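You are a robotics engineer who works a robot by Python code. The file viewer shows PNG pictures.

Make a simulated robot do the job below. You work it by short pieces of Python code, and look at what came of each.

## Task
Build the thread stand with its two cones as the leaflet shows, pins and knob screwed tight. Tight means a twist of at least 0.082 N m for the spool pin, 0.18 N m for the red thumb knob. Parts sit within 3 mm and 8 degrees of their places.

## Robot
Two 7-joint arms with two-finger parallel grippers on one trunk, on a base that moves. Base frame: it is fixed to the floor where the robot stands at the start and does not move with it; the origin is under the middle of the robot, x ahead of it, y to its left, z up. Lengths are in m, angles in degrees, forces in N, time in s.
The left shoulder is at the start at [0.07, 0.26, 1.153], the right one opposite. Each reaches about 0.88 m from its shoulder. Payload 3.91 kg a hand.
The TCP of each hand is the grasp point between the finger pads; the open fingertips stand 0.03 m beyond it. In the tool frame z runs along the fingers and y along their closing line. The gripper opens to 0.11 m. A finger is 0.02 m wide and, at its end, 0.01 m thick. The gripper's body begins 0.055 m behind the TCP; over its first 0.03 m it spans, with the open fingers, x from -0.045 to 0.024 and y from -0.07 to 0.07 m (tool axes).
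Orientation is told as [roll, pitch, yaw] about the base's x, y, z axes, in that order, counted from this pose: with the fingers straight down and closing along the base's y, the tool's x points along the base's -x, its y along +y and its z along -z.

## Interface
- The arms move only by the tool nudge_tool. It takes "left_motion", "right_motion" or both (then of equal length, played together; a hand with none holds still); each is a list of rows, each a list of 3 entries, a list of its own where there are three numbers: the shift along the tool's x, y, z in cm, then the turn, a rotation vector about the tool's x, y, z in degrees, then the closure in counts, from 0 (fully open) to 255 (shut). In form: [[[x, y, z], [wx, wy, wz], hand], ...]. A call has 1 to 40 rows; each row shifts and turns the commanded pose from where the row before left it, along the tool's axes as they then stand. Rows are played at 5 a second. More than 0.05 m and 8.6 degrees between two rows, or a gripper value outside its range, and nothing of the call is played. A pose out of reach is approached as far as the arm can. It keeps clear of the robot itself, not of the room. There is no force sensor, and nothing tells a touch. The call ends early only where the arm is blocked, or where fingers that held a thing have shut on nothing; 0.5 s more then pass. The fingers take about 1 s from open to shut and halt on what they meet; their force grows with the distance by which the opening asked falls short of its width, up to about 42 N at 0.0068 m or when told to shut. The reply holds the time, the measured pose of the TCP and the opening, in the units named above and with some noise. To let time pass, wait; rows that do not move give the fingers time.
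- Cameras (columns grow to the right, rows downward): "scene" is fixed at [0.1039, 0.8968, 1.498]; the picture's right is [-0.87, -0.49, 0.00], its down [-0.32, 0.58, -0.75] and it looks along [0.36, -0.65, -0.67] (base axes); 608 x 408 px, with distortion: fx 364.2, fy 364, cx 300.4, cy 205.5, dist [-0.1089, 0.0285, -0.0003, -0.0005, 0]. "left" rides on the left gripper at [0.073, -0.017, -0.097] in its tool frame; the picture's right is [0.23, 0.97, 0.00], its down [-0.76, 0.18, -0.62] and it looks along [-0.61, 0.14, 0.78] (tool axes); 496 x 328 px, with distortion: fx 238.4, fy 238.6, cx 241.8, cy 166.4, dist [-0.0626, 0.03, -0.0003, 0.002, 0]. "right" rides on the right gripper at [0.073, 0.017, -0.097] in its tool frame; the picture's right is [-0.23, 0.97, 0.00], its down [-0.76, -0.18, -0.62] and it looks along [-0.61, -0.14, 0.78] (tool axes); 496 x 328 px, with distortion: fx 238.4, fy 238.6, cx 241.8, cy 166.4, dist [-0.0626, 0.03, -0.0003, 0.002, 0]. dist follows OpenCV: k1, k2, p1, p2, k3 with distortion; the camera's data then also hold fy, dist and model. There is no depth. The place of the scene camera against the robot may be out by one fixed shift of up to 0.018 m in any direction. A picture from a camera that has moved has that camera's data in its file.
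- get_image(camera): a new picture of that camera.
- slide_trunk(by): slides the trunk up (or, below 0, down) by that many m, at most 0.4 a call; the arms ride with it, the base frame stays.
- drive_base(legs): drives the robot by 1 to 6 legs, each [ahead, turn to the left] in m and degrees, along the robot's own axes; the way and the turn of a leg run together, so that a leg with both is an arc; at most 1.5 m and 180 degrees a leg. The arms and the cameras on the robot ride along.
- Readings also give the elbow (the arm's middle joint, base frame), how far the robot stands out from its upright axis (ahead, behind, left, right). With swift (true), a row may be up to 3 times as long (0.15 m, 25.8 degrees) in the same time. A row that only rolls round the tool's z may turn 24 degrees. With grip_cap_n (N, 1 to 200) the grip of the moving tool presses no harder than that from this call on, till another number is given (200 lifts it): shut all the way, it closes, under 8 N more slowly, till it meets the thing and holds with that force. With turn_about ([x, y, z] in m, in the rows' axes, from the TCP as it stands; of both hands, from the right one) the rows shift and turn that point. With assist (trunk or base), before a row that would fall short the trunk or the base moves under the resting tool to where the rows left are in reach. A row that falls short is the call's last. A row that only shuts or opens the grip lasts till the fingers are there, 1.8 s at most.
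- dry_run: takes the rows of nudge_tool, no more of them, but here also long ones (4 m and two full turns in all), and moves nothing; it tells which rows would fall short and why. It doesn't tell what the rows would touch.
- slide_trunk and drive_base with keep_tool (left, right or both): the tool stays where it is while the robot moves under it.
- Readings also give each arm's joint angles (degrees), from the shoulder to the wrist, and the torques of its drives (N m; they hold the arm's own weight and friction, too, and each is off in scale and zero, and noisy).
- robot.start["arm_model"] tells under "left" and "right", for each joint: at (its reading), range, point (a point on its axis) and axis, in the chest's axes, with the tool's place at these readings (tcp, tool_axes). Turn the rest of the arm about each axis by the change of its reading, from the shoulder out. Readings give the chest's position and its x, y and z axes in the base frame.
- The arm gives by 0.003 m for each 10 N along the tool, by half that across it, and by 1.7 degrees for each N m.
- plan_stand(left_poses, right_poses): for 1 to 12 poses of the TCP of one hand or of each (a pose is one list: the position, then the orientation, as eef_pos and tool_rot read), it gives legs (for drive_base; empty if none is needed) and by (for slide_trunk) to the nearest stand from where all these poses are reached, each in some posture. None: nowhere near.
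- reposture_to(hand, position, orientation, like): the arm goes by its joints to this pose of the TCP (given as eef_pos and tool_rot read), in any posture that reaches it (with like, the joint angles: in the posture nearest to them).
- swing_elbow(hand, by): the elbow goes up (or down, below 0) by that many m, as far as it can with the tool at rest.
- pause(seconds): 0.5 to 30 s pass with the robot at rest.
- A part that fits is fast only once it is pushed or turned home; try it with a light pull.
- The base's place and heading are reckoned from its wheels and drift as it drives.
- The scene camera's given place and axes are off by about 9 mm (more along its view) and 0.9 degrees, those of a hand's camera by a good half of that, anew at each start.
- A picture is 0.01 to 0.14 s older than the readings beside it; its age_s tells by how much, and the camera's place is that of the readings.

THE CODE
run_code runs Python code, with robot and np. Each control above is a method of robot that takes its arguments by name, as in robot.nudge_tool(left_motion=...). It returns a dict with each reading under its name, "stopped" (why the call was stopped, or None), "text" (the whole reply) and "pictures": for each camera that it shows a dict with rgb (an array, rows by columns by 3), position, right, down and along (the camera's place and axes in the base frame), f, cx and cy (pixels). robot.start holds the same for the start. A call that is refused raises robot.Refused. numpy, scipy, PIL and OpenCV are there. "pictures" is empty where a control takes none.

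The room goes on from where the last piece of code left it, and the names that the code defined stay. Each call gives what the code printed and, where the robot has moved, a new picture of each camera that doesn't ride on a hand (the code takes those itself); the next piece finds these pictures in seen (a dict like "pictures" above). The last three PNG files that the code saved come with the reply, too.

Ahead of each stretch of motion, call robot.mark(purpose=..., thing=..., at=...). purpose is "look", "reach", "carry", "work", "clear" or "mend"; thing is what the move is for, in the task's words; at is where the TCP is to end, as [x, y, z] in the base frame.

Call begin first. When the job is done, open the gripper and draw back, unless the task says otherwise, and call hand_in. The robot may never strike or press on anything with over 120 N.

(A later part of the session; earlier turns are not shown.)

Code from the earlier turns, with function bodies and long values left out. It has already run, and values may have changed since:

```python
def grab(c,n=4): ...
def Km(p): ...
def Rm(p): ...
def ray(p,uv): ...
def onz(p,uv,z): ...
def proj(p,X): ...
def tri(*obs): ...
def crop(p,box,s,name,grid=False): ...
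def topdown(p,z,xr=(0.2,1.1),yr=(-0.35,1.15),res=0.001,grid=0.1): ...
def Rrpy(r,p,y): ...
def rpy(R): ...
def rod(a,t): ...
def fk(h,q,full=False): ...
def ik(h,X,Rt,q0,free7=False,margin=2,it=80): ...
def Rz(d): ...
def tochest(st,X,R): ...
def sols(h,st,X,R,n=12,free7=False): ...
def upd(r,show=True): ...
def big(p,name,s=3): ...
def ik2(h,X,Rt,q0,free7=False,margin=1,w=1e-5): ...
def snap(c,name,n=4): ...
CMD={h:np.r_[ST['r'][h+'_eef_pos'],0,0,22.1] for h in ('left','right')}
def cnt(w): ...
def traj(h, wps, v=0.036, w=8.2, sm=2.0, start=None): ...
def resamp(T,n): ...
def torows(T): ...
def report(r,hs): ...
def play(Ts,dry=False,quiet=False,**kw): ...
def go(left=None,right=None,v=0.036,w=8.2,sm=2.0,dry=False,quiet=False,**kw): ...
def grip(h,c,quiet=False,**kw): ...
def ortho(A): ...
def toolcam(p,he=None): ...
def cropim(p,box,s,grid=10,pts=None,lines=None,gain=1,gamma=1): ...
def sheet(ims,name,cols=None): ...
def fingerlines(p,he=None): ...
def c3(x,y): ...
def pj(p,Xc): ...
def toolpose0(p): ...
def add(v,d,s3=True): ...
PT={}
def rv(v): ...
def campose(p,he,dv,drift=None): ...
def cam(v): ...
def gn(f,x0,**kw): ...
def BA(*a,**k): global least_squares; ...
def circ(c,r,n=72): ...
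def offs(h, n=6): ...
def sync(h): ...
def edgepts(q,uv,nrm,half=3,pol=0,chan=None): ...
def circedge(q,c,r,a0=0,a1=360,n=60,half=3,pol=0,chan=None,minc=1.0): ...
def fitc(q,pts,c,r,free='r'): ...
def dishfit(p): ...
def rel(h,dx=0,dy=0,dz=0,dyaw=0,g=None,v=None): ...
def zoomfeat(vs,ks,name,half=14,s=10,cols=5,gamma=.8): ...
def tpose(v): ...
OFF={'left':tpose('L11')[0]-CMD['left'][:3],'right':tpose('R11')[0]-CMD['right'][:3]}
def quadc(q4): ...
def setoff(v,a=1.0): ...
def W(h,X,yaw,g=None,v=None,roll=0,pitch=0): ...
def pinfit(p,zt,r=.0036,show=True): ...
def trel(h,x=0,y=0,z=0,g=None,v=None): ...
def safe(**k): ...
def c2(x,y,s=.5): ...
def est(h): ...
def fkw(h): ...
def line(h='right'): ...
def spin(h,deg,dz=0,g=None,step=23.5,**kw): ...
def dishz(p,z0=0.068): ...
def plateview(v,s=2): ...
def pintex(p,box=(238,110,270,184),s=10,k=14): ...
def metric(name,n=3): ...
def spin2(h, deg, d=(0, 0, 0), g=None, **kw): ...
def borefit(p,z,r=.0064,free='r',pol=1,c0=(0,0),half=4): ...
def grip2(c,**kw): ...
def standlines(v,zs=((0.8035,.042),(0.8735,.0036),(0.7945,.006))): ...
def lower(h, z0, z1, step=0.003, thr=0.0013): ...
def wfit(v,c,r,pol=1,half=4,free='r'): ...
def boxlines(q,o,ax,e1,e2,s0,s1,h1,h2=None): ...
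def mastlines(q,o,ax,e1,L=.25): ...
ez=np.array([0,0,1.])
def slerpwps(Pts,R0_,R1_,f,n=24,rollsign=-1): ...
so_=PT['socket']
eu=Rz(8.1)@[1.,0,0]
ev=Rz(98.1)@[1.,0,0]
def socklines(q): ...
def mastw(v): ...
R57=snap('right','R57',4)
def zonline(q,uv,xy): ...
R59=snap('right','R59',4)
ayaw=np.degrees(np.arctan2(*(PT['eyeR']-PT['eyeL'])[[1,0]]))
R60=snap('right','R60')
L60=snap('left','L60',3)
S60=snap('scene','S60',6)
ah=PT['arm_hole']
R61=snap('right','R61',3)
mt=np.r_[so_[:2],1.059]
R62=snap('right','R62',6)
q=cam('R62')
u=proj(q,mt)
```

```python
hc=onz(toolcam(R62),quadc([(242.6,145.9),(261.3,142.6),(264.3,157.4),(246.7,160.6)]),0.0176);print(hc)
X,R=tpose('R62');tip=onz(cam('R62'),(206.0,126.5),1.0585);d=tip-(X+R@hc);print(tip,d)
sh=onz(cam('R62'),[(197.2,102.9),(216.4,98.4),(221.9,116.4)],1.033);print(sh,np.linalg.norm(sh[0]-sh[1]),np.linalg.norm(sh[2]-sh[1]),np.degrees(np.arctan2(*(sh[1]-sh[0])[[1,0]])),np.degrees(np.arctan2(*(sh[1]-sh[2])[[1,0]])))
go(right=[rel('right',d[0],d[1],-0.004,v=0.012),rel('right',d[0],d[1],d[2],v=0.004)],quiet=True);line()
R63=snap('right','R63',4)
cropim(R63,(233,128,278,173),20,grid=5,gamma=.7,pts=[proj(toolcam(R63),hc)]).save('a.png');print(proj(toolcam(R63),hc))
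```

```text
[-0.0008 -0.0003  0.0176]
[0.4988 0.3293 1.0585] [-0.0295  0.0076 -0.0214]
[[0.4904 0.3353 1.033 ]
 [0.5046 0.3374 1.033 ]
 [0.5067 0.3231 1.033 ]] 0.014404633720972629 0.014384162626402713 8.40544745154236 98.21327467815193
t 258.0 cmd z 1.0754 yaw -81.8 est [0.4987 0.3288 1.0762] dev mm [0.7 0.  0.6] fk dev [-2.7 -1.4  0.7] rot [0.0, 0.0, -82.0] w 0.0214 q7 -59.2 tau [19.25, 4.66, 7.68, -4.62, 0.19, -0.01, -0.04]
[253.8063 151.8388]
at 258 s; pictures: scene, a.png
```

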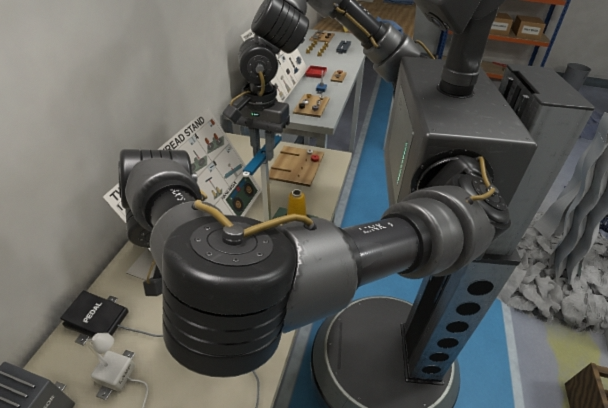

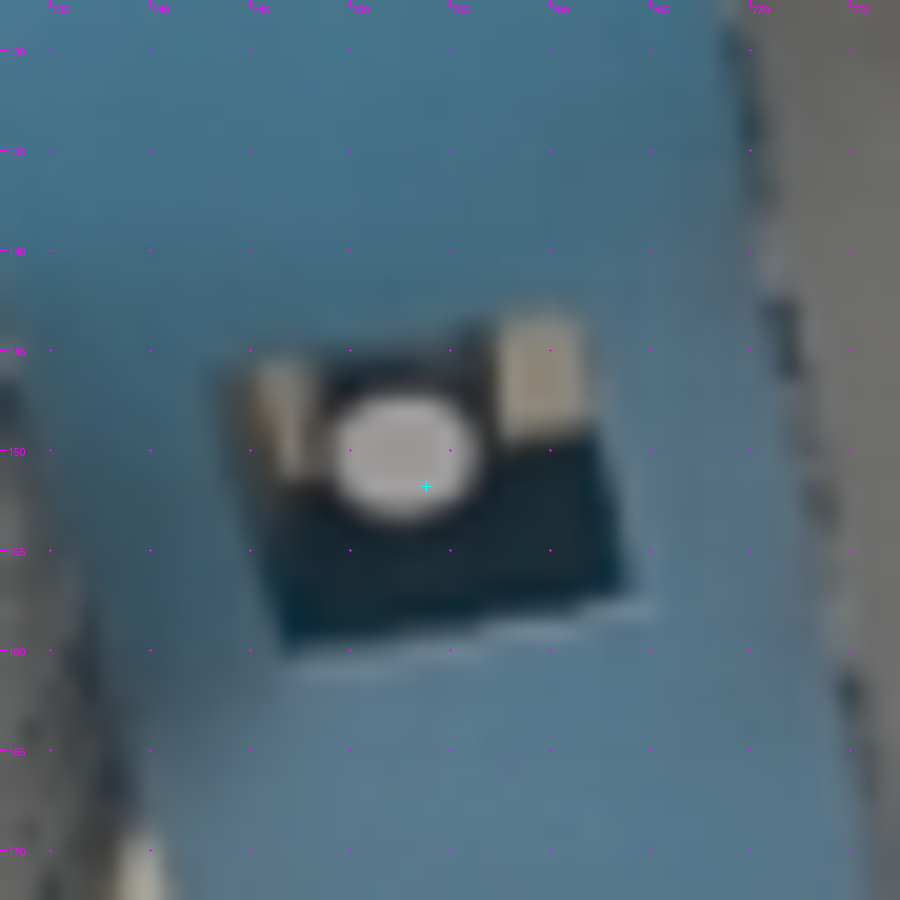

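```python
w1=trel('right',0.0009,-0.00035,0.003,v=0.002);w2=list(w1);w2[2]=1.0635;w2[7]=0.0025
go(right=[w1,w2],sm=1,quiet=True);line()
R64=snap('right','R64',3)
if (fkw('right')-CMD['right'][:3])[2]<0.002:
    go(right=[rel('right',dz=1.0575-CMD['right'][2],v=0.0025)],sm=1,quiet=True);line()
R65=snap('right','R65',3);S65=snap('scene','S65',6)
sheet([cropim(p,(233,135,278,180),14,grid=5,gamma=.6) for p in (R64,R65)]+[cropim(S65,(235,130,295,190),10)],'a.png')
```

```text
t 259.5 cmd z 1.0635 yaw -81.8 est [0.4975 0.3305 1.065 ] dev mm [0.  0.8 1.3] fk dev [-2.9 -1.2  1. ] rot [-0.1, 0.0, -81.9] w 0.0214 q7 -58.3 tau [19.43, 4.62, 7.5, -4.24, 0.32, -0.19, 0.02]
t 260.6 cmd z 1.0575 yaw -81.8 est [0.498  0.3298 1.0592] dev mm [0.5 0.2 1.5] fk dev [-1.9 -1.6  1.4] rot [0.0, 0.0, -82.0] w 0.0214 q7 -58.2 tau [19.28, 4.54, 7.47, -3.9, 0.28, -0.05, 0.0]
at 261 s; pictures: scene, a.png
```

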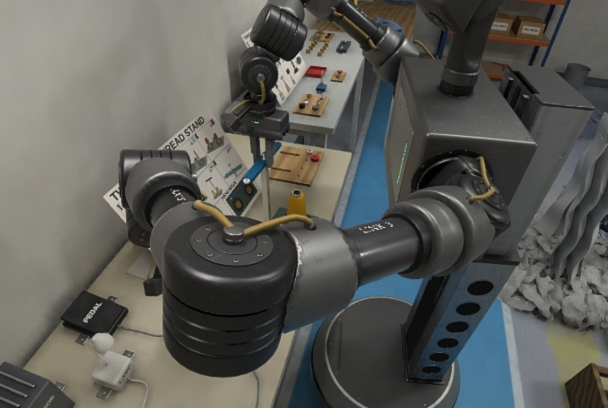

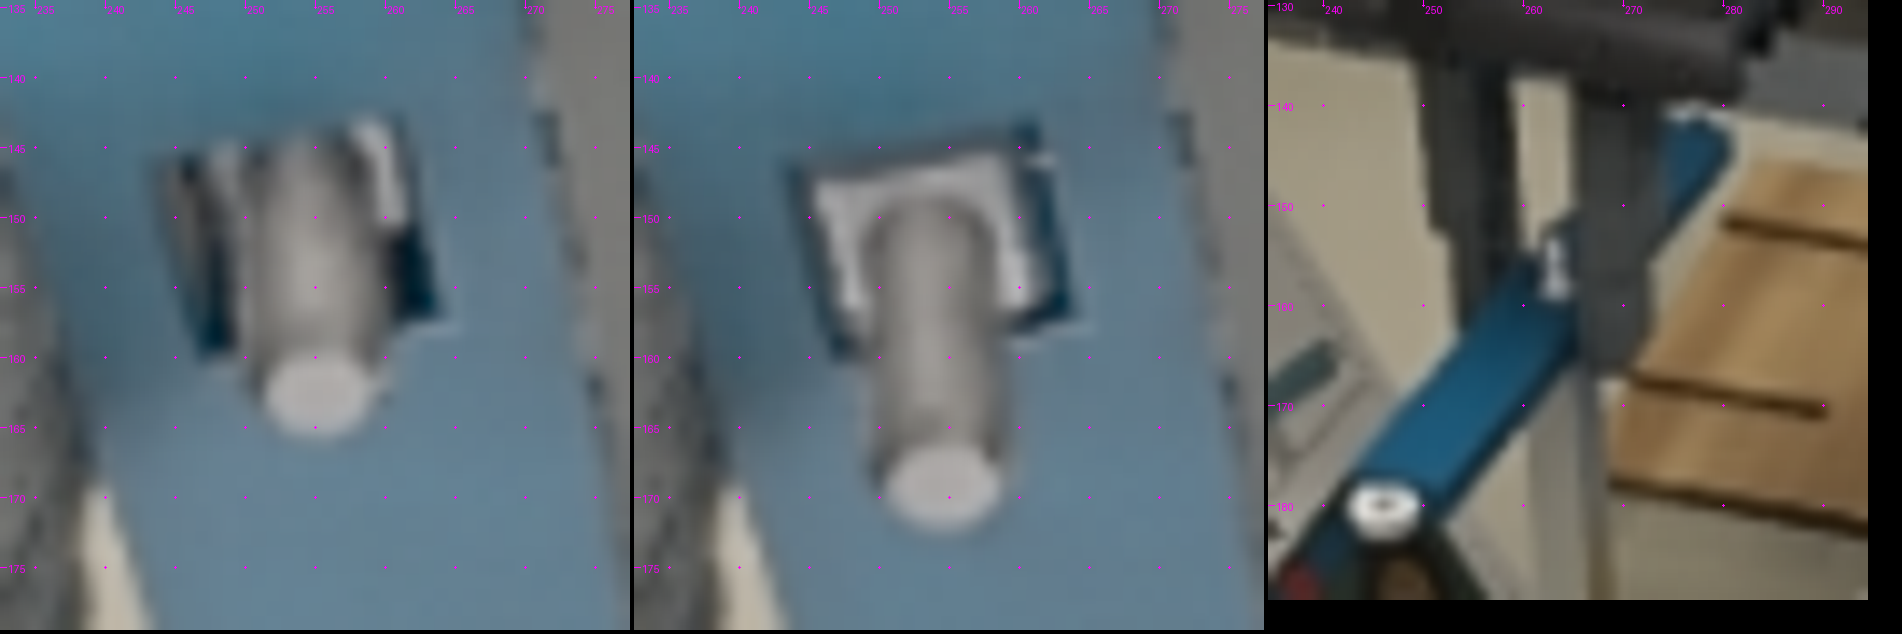

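```python
go(right=[rel('right',dz=-0.003,v=0.003)],sm=0.5,quiet=True);line()
R66=snap('right','R66',3)
sheet([cropim(p,(233,135,278,180),14,grid=5,gamma=.6) for p in (R65,R66)],'a.png')
zoomfeat(['R3','R4','R7','R19','R11','R2'],['washer'],'b.png',half=16,s=16,cols=3)
for v in ['R3','R4','R7','R19','R11']:
    c=wfit(v,PT['washer'],.011,pol=-1,half=3);add(v,dict(washer=tuple(proj(cam(v),c))+(.25,)),False)
BA(show=['washer','knob'])
```

```text
t 261.2 cmd z 1.0545 yaw -81.8 est [0.4976 0.33   1.0591] dev mm [0.1 0.4 4.4] fk dev [-1.8 -0.7  4.4] rot [0.1, 0.1, -82.0] w 0.0214 q7 -58.2 tau [15.22, 2.57, 5.9, -2.52, 0.38, -0.29, 0.05]
R3 circle [ 0.5915 -0.0892  0.7975] r 11.16 0.13 rel TCP mm [  16.42 -133.85 -202.54]
R4 circle [ 0.5912 -0.0897  0.7975] r 11.17 0.12 rel TCP mm [-187.3   -76.68  -92.53]
R7 circle [ 0.5917 -0.089   0.7975] r 11.19 0.12 rel TCP mm [ -31.01 -168.17 -159.5 ]
R19 circle [ 0.5916 -0.0891  0.7975] r 11.18 0.13 rel TCP mm [  33.68 -141.6  -113.52]
R11 circle [ 0.5921 -0.09    0.7975] r 11.21 0.1 rel TCP mm [  97.81 -280.89 -154.38]
rms 0.5373042897700745 HE L [ 3.5  5.1 -4.9 -4.  -2.2 -0.2] R [ 5.8 -6.4 -0.2 -0.3  3.6 -6.5] sd [0.2 0.2 0.5 1.1 1.5 1.4 0.2 0.1 0.5 0.7 1.1 0.8] geo [ 0.0095  0.03    0.0232 -0.0631  0.0249  0.0453] drift [ 0.0013 -0.0002 -0.0007]
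knob [ 0.5562 -0.0609  0.8018] [0.3 0.4 0.6]
washer [ 0.5916 -0.0892  0.7977] [0.3 0.4 0.6]
  res L0 holderR_top [1.8 1.2]
  res R3 mtip [1.2 0.4]
at 261 s; pictures: scene, a.png, b.png
```

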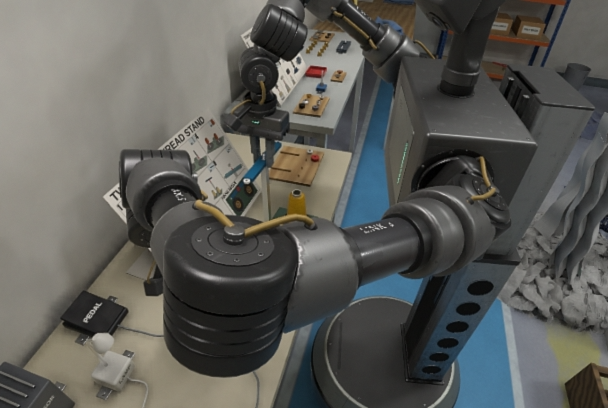

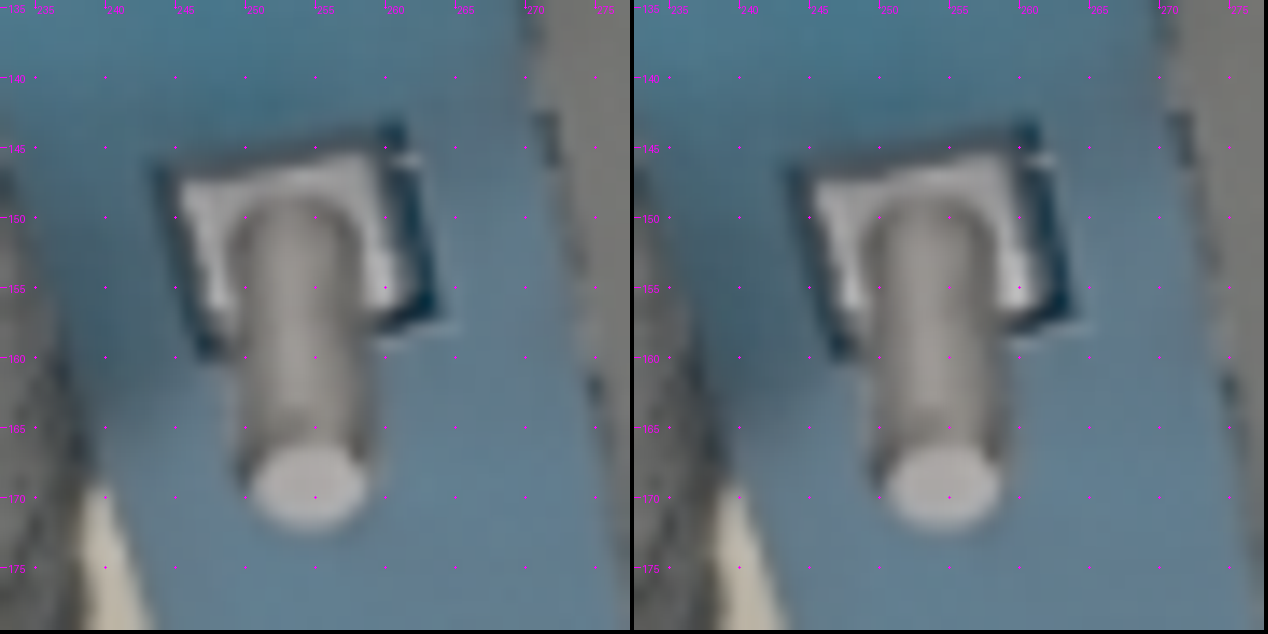

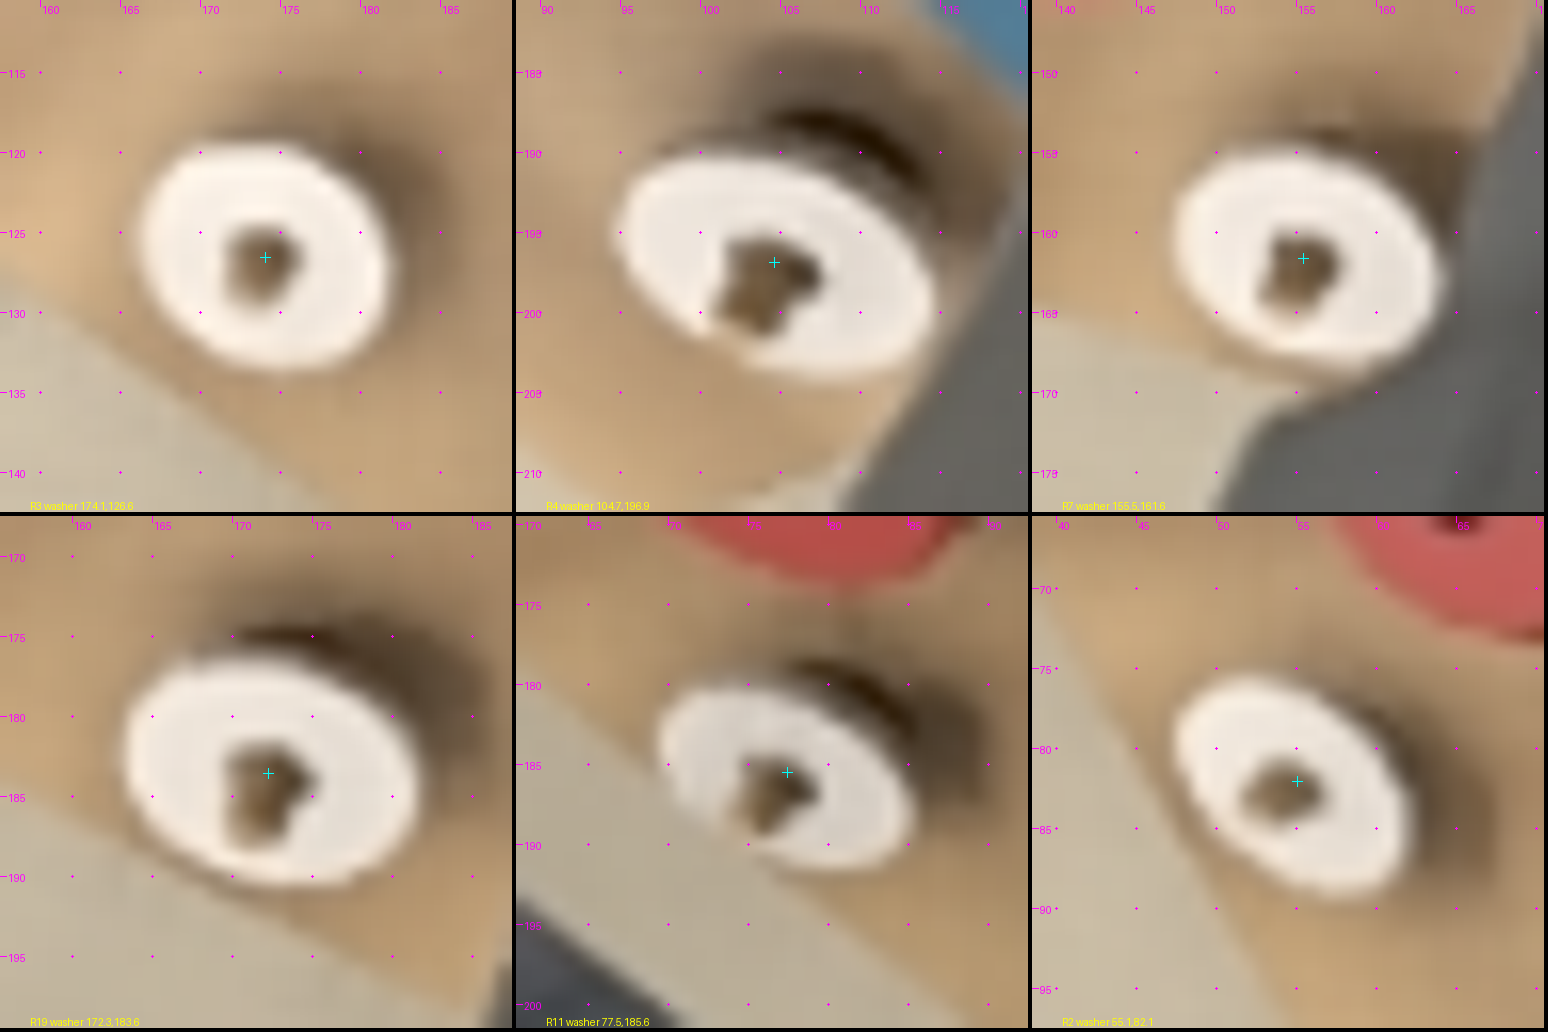

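```python
robot.mark(purpose='clear',thing='blue thread arm',at=[0.5,0.32,1.11])
go(right=[rel('right',dz=0.003,g=cnt(0.023))],sm=0.5,quiet=True)
grip('right',cnt(0.038),quiet=True)
R67=snap('right','R67',3)
wa=PT['washer'];OFF['right']=np.array([-0.0012,-0.0016,0])
robot.mark(purpose='reach',thing='washer',at=[wa[0],wa[1],0.821])
safe(right=[rel('right',dz=0.05),[0.53,0.20,1.10,0,0,-81],W('right',[wa[0],wa[1]+0.01,0.90],-77),W('right',[wa[0],wa[1],0.842],-77,cnt(0.033),0.02)])
R68=snap('right','R68');c=wfit('R68',wa,.011,pol=-1);add('R68',dict(washer=tuple(proj(cam('R68'),c))+(.2,)),False)
c=wfit('R68',PT['knob'],.003,pol=1,half=3);add('R68',dict(knob=tuple(proj(cam('R68'),c))+(.25,)),False)
zoomfeat(['R68'],['washer','knob'],'b.png',half=32,s=12);cropim(R67,(213,120,298,200),9,grid=5,gamma=.6).save('a.png')
BA(show=['washer','knob']);setoff('R68')
```

```text
20 rows: every row is in reach
t 267.2 stopped None
right cmd [  0.5928  -0.0876   0.842   -0.       0.     -77.    ] err mm [-1.4 -2.9  1.2] deg [ 0.2  0.1 -0.2] w 0.0328 
   q [111.5, 70.0, -129.4, 130.0, -70.5, -6.5, -114.4] tau [13.15, -4.6, 7.88, 0.04, 0.34, -0.16, -0.05] chest z 1.1538
R68 circle [ 0.591  -0.09    0.7977] r 11.04 0.07 rel TCP mm [ -0.07  -0.26 -45.38]
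R68 circle [ 0.5556 -0.0618  0.8018] r 3.24 0.06 rel TCP mm [-35.53  27.89 -41.34]
rms 0.536813294118976 HE L [ 3.5  5.1 -4.9 -4.1 -2.3 -0.2] R [ 5.9 -6.4 -0.2 -0.2  3.6 -6.2] sd [0.2 0.2 0.5 1.1 1.5 1.4 0.2 0.1 0.5 0.7 1.1 0.8] geo [ 0.0095  0.03    0.0232 -0.0631  0.0249  0.0454] drift [ 0.0012 -0.0002 -0.0008]
knob [ 0.5561 -0.061   0.8018] [0.3 0.3 0.6]
washer [ 0.5915 -0.0892  0.7978] [0.3 0.4 0.6]
  res L0 holderR_top [1.8 1.2]
  res R3 mtip [1.2 0.4]
OFF [-1.25 -1.51  0.94] rot err [ 0.19  0.08 -0.24]
at 267 s; pictures: scene, b.png, a.png
```

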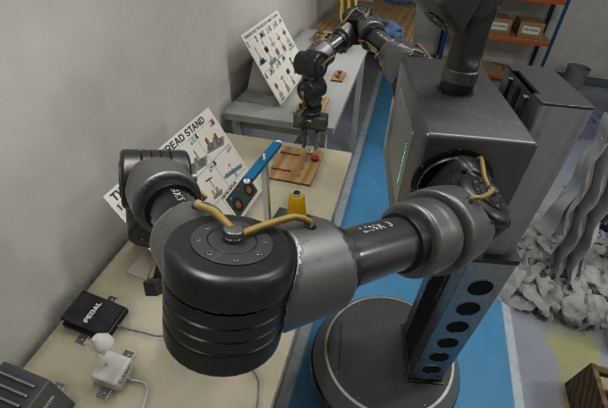

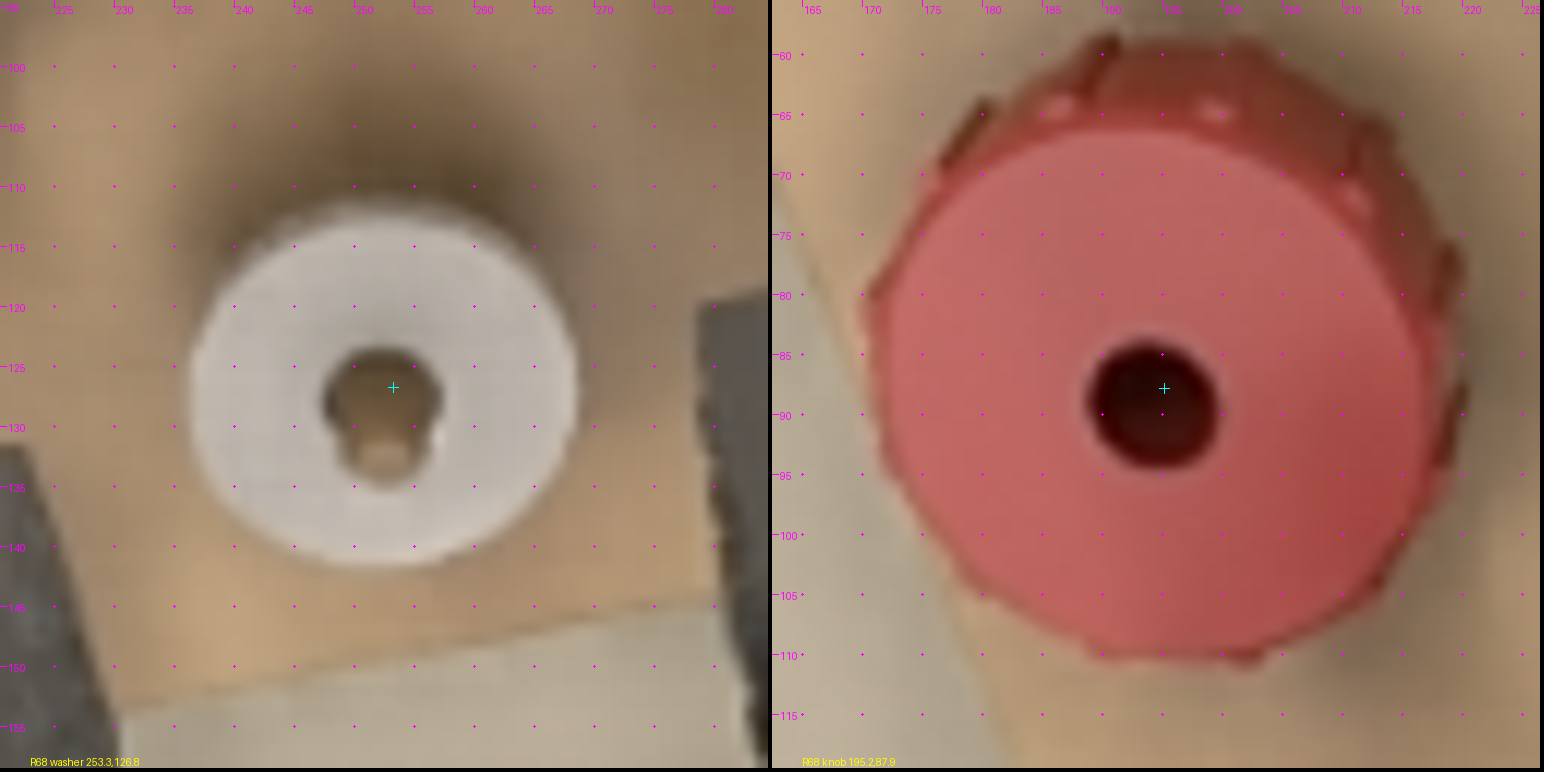

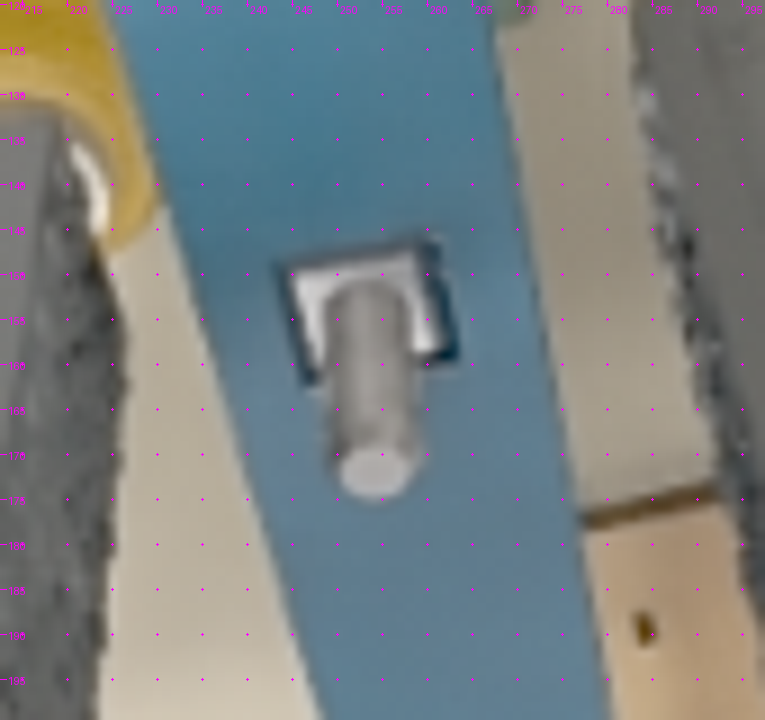

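```python
wa=PT['washer']
go(right=[W('right',[wa[0],wa[1],0.8208],-77,cnt(0.029))],v=0.01,quiet=True);line()
grip('right',255,quiet=True);line()
R69=snap('right','R69',3);ca=borefit(R69,.023,r=.011,pol=-1)
robot.mark(purpose='carry',thing='washer',at=[0.498,0.329,1.073])
go(right=[rel('right',dz=0.005)],v=0.005,sm=1,quiet=True);line()
R70=snap('right','R70',3);cb=borefit(R70,.023,r=.011,pol=-1)
ztip=1.0591-zonline(toolcam(R66),(254.5,169.2),hc[:2]);print('tip z',ztip)
mt=onz(cam('R67'),(254.3,171.8),ztip);print(mt)
ims=[cropim(p,(225,120,285,175),10,grid=5,gamma=.7) for p in (R69,R70)];sheet(ims,'a.png')
assert np.linalg.norm(ca-cb)<0.0006
OFF['right']=np.array([-0.001,-0.0008,0.001])
safe(right=[rel('right',dz=0.04,v=0.015),W('right',mt+0.04*eu-0.16*ev+[0,0,0.035],-81),W('right',mt-0.05*ev+[0,0,0.042],-81.8,None,0.025),W('right',mt-0.016*ev+[0,0,0.034],-81.8,None,0.012)],v=0.03)
R71=snap('right','R71',6);cc=borefit(R71,.023,r=.011,pol=-1);line()
u=proj(cam('R71'),mt);print(u)
sheet(ims+[cropim(R71,(225,90,285,175),12,grid=5,gamma=.7,pts=[u])],'a.png')
```

```text
t 268.7 cmd z 0.8199 yaw -77.0 est [ 0.5909 -0.0889  0.8211] dev mm [-0.6  0.4  0.3] fk dev [-2.3 -1.3  4.3] rot [-0.1, 0.2, -77.2] w 0.03 q7 -115.7 tau [13.18, -3.87, 7.52, 0.31, 0.38, -0.13, -0.03]
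t 269.2 cmd z 0.8199 yaw -77.0 est [ 0.591  -0.0888  0.8209] dev mm [-0.5  0.4  0.1] fk dev [-1.7 -1.1  4.4] rot [-0.1, 0.2, -77.2] w 0.02 q7 -115.7 tau [13.72, -4.1, 7.9, 0.38, 0.24, -0.07, -0.03]
right circle in tool mm [-0.84 -0.17 23.  ] r 10.96 0.09
t 270.0 cmd z 0.8249 yaw -77.0 est [ 0.5922 -0.0897  0.8257] dev mm [ 0.7 -0.4 -0.1] fk dev [-2.2 -1.2  3.4] rot [-0.1, 0.2, -77.2] w 0.02 q7 -115.4 tau [14.1, -3.32, 8.17, 0.69, 0.2, 0.01, 0.01]
right circle in tool mm [-0.84 -0.17 23.  ] r 10.96 0.07
tip z 1.05759729238235
[0.4984 0.3293 1.0576]
25 rows: every row is in reach
t 275.4 stopped None
right cmd [  0.5017   0.3143   1.0906  -0.       0.     -81.8   ] err mm [-1.2 -0.6  0.6] deg [-0.   0.1 -0.2] w 0.02 
   q [132.0, 5.3, -103.6, 108.8, -66.2, 36.4, -59.6] tau [19.86, 4.84, 7.72, -4.53, 0.3, -0.12, 0.06] chest z 1.1518
right circle in tool mm [-0.83 -0.13 23.  ] r 11.01 0.08
t 275.4 cmd z 1.0906 yaw -81.8 est [0.5003 0.3136 1.0906] dev mm [-0.4  0.2 -1. ] fk dev [-2.4 -1.4  1.6] rot [-0.1, 0.0, -82.0] w 0.02 q7 -59.6 tau [19.86, 4.84, 7.72, -4.53, 0.3, -0.12, 0.06]
[248.5652 114.5754]
at 275 s; pictures: scene
```

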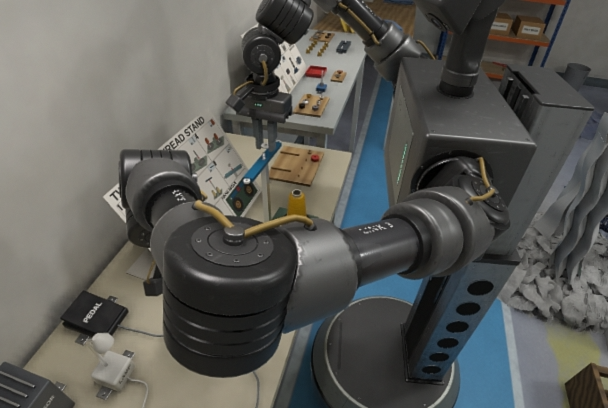

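View /workdir/runs/start0/a.png

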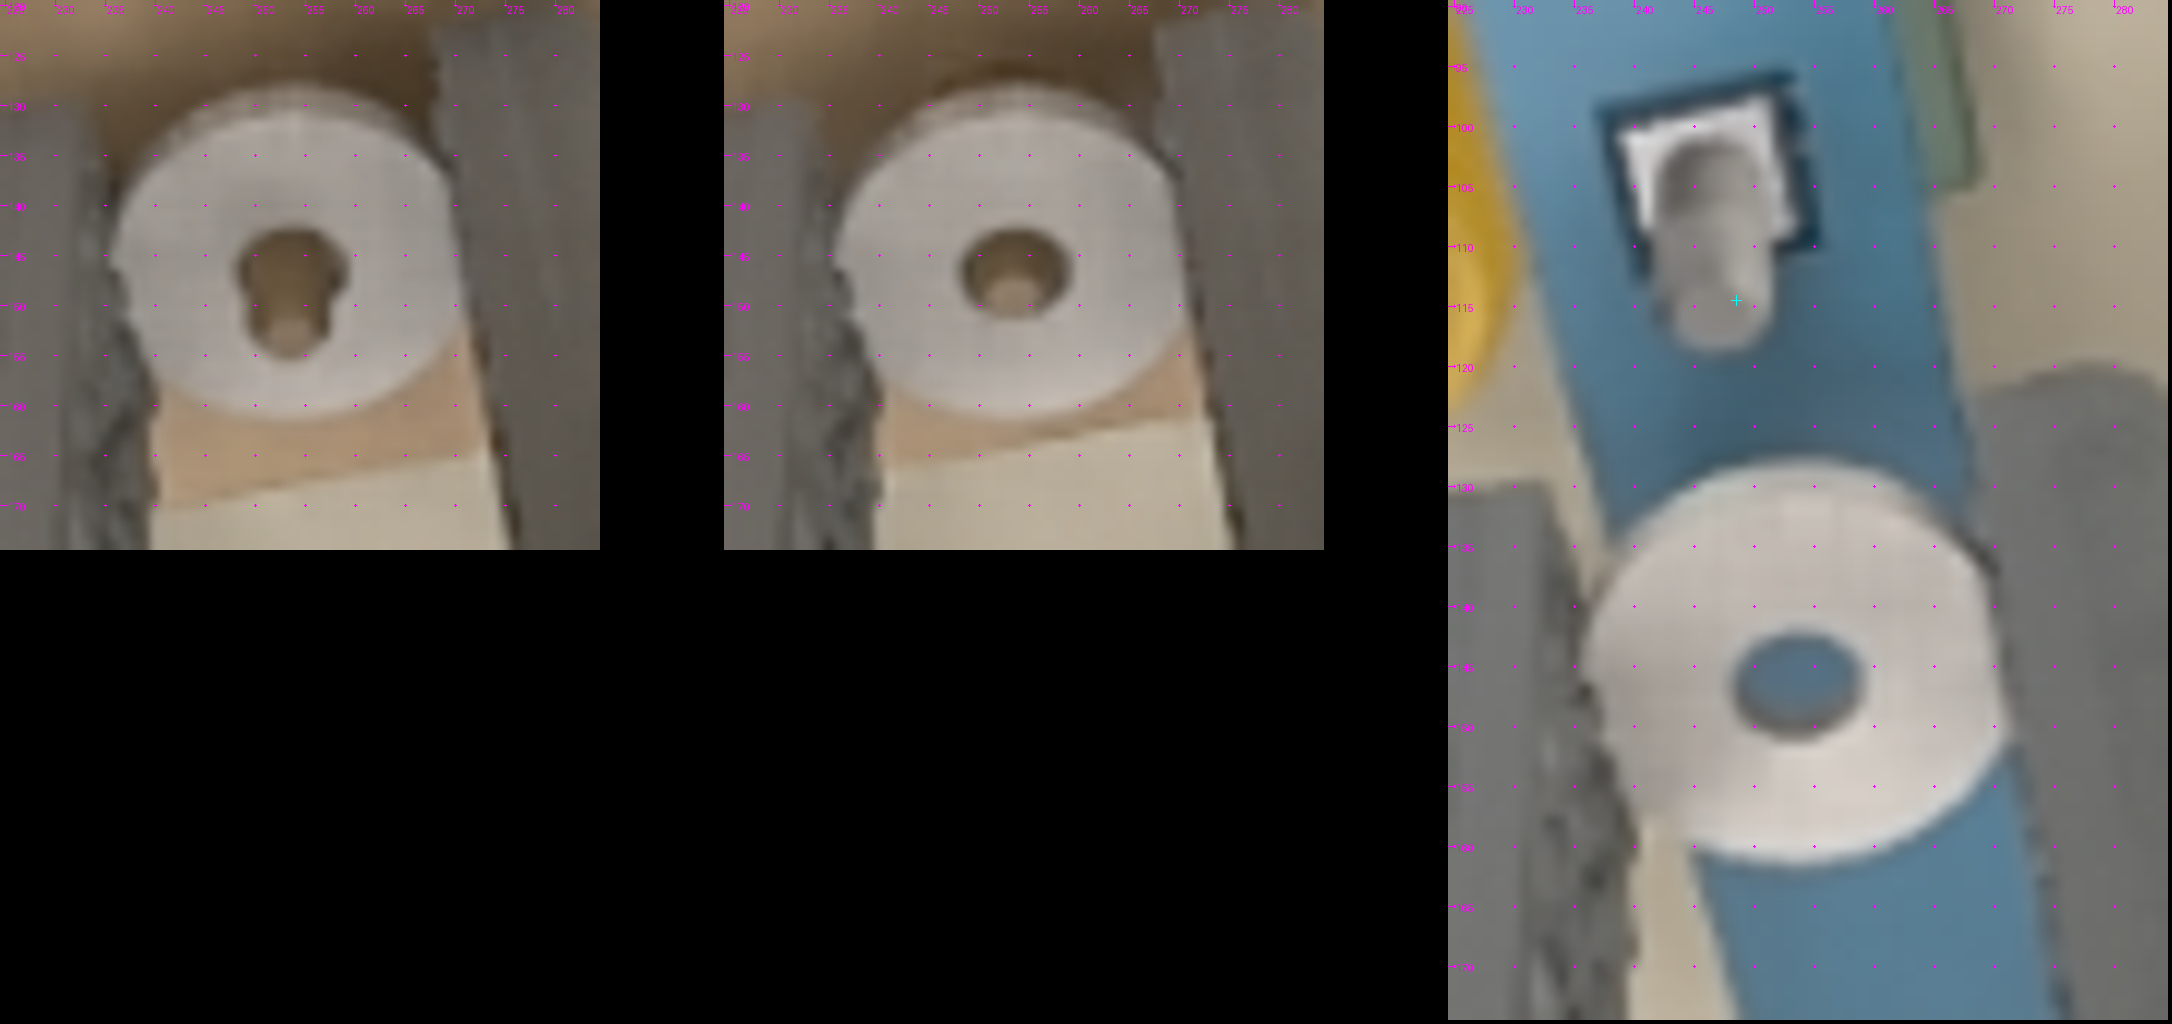

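```python
q=toolcam(R71);zT=1.0911
t1=onz(q,(246.8,115.8),zT-1.0576);t2=onz(q,quadc([(236.7,98.5),(253.2,95.3),(256,110.2),(240.3,113.2)]),zT-1.0415);wc=onz(q,(253.7,146.7),.023);print(t1,t2,wc)
d=(t1+t2)/2-wc
w1=trel('right',d[0],d[1],0.003,v=0.006);w2=trel('right',d[0],d[1],zT-1.0843,v=0.002)
go(right=[w1,w2],quiet=True);line()
R72=snap('right','R72',6);u=proj(q,[wc[0],wc[1],1.0843-1.0576]);print(u)
sheet([cropim(R72,(238,132,268,162),24,grid=5,gamma=.8,lines=ls) for ls in (None,[proj(q,circ([wc[0],wc[1],1.0843-1.0576],.0021))])],'w.png')
```

```text
[ 0.015  -0.0009  0.0335] [ 0.0151 -0.0007  0.0496] [-0.0008 -0.0001  0.023 ]
t 276.9 cmd z 1.0838 yaw -81.8 est [0.4974 0.3298 1.0846] dev mm [-0.4  0.8 -0.2] fk dev [-3.1 -0.5  2.5] rot [-0.1, 0.0, -82.0] w 0.02 q7 -59.5 tau [19.5, 5.63, 7.41, -4.25, 0.26, -0.09, 0.01]
[253.4681 143.3599]
at 277 s; pictures: scene, w.png
```

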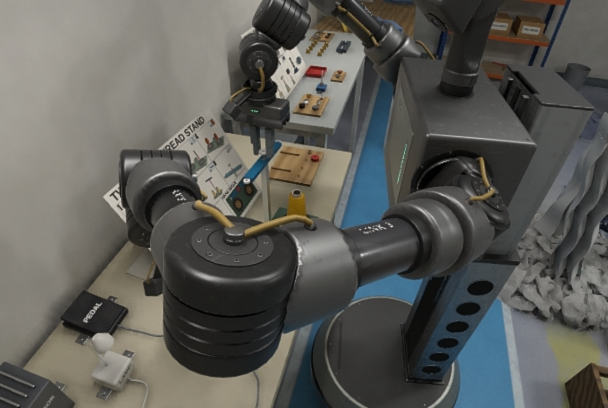

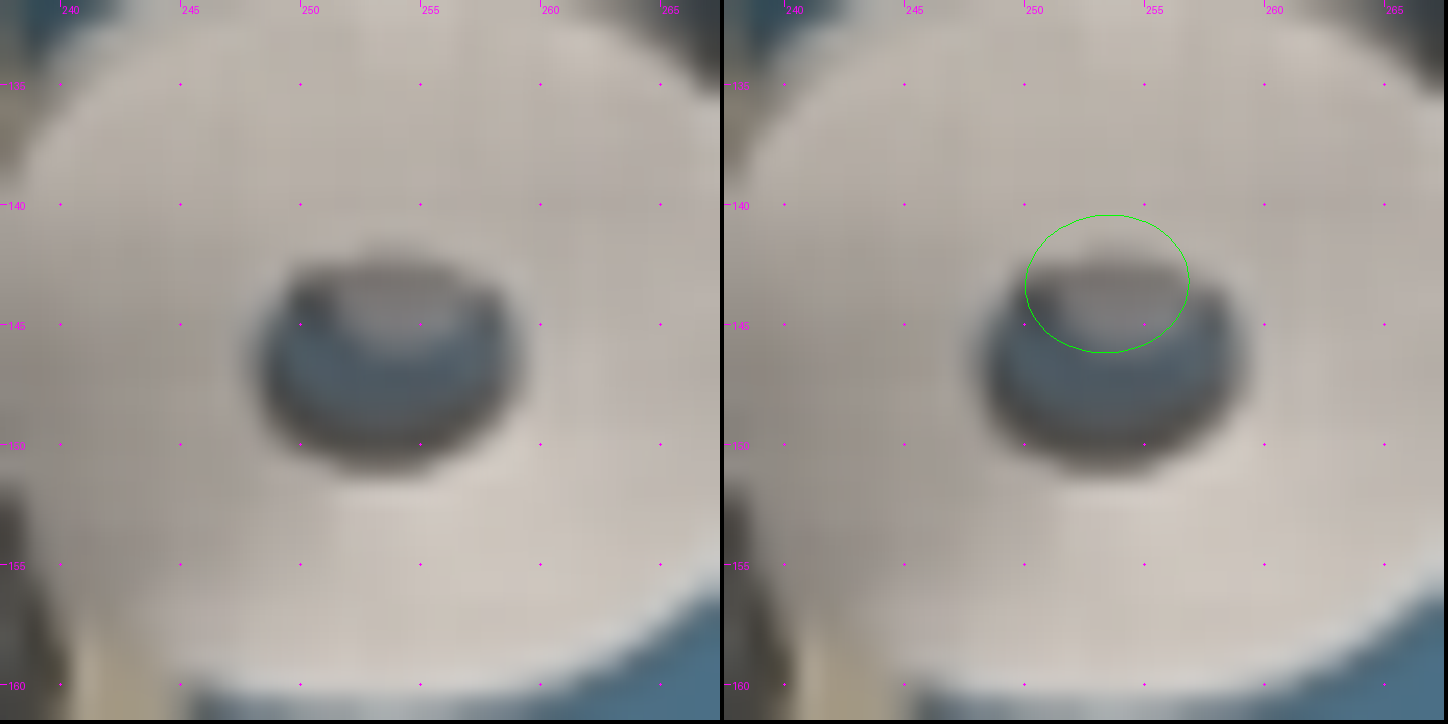

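```python
w1=trel('right',0,0.0003,0.001,v=0.001);w2=list(w1);w2[2]=1.0725;w2[7]=0.0025
go(right=[w1,w2],sm=1,quiet=True);line()
R73=snap('right','R73',3);c=borefit(R73,.023,r=.011,pol=-1)
ims=[cropim(R73,(225,120,285,175),12,grid=5,gamma=.7)]
if np.linalg.norm(c-cc)<0.0006 and est('right')[2]<1.0755:
    robot.mark(purpose='clear',thing='washer',at=[0.498,0.329,1.11])
    grip('right',cnt(0.04),quiet=True)
    R74=snap('right','R74',3);borefit(R74,.029,r=.011,pol=-1);line();ims.append(cropim(R74,(225,120,285,175),12,grid=5,gamma=.7))
sheet(ims,'w2.png')
```

```text
t 278.6 cmd z 1.0725 yaw -81.8 est [0.4962 0.3295 1.0738] dev mm [-1.9  0.5  0.3] fk dev [-4.3 -1.1  2.6] rot [0.0, 0.0, -81.9] w 0.02 q7 -58.7 tau [19.16, 5.49, 7.25, -4.44, 0.33, -0.14, 0.04]
right circle in tool mm [-0.8  -0.16 23.  ] r 11.04 0.07
right circle in tool mm [ 1.06 -0.13 29.  ] r 11.14 0.32
t 279.4 cmd z 1.0725 yaw -81.8 est [0.4958 0.3296 1.0734] dev mm [-2.3  0.6 -0.1] fk dev [-4.1 -0.9  2.6] rot [0.0, -0.1, -81.9] w 0.0398 q7 -58.6 tau [19.0, 4.73, 6.77, -4.21, 0.16, -0.17, 0.04]
at 279 s; pictures: scene, w2.png
```

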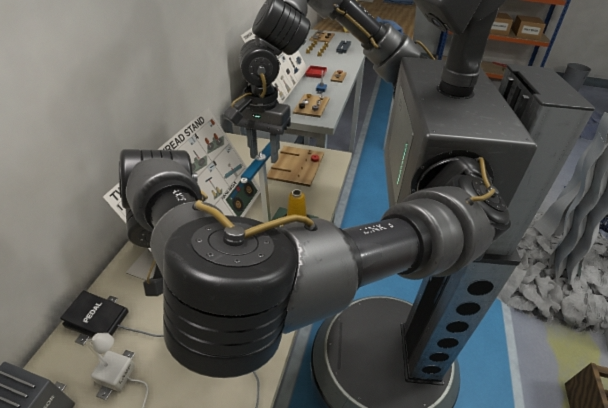

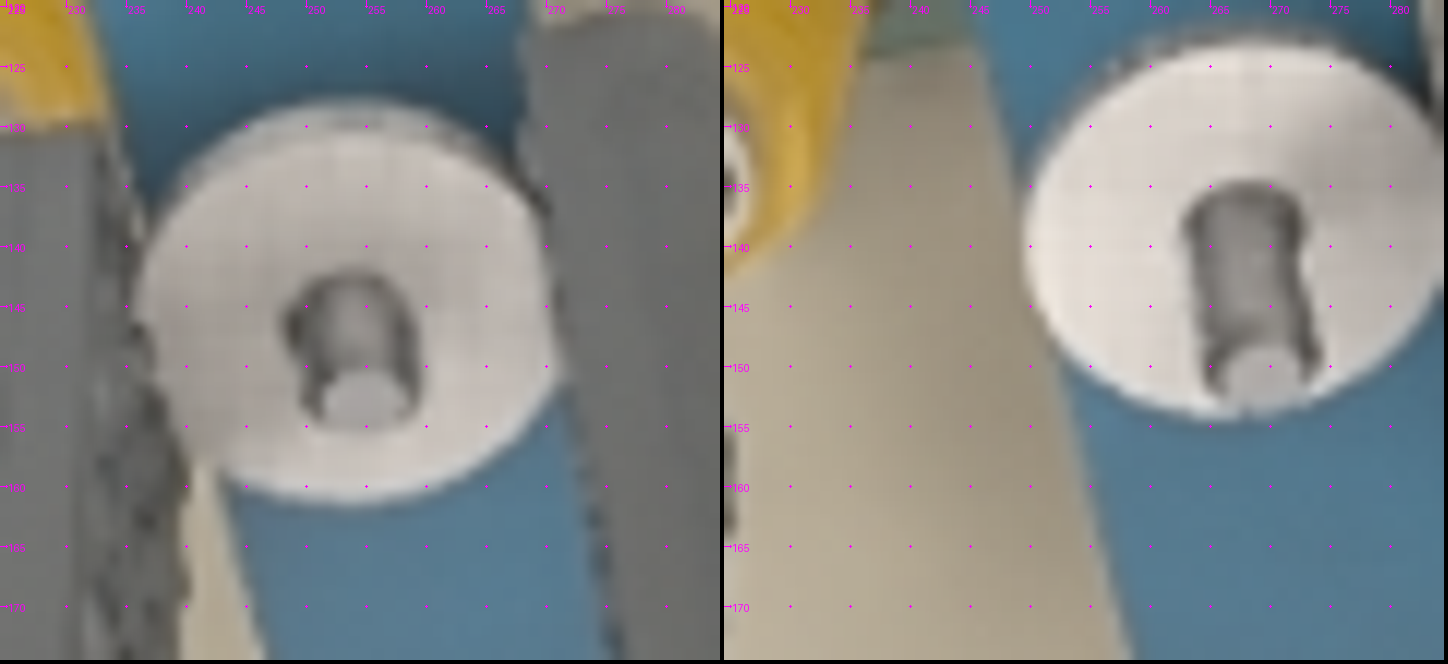

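```python
L74=snap('left','L74',6);S74=snap('scene','S74',6);R74=snap('right','R74',4)
ls=lambda q:mastlines(q,np.r_[so_[:2],0.792],ez,eu,.24)+socklines(q)
sheet([cropim(L60,(160,90,260,220),7,gamma=.7,lines=ls(cam('L60'))),cropim(L74,(160,90,260,220),7,gamma=.7,lines=ls(cam('L60')))],'a1.png')
sheet([cropim(p,(230,130,325,230),8,lines=ls(cam('S60'))) for p in (S60,S74)],'a2.png')
cropim(R74,(100,0,400,240),5,grid=0,gamma=.8,lines=ls(cam('R74'))+standlines('R74',((0.8035,.042),(0.9075,.0101)))).save('a3.png')
```

```text
at 279 s; pictures: a1.png, a2.png, a3.png
```

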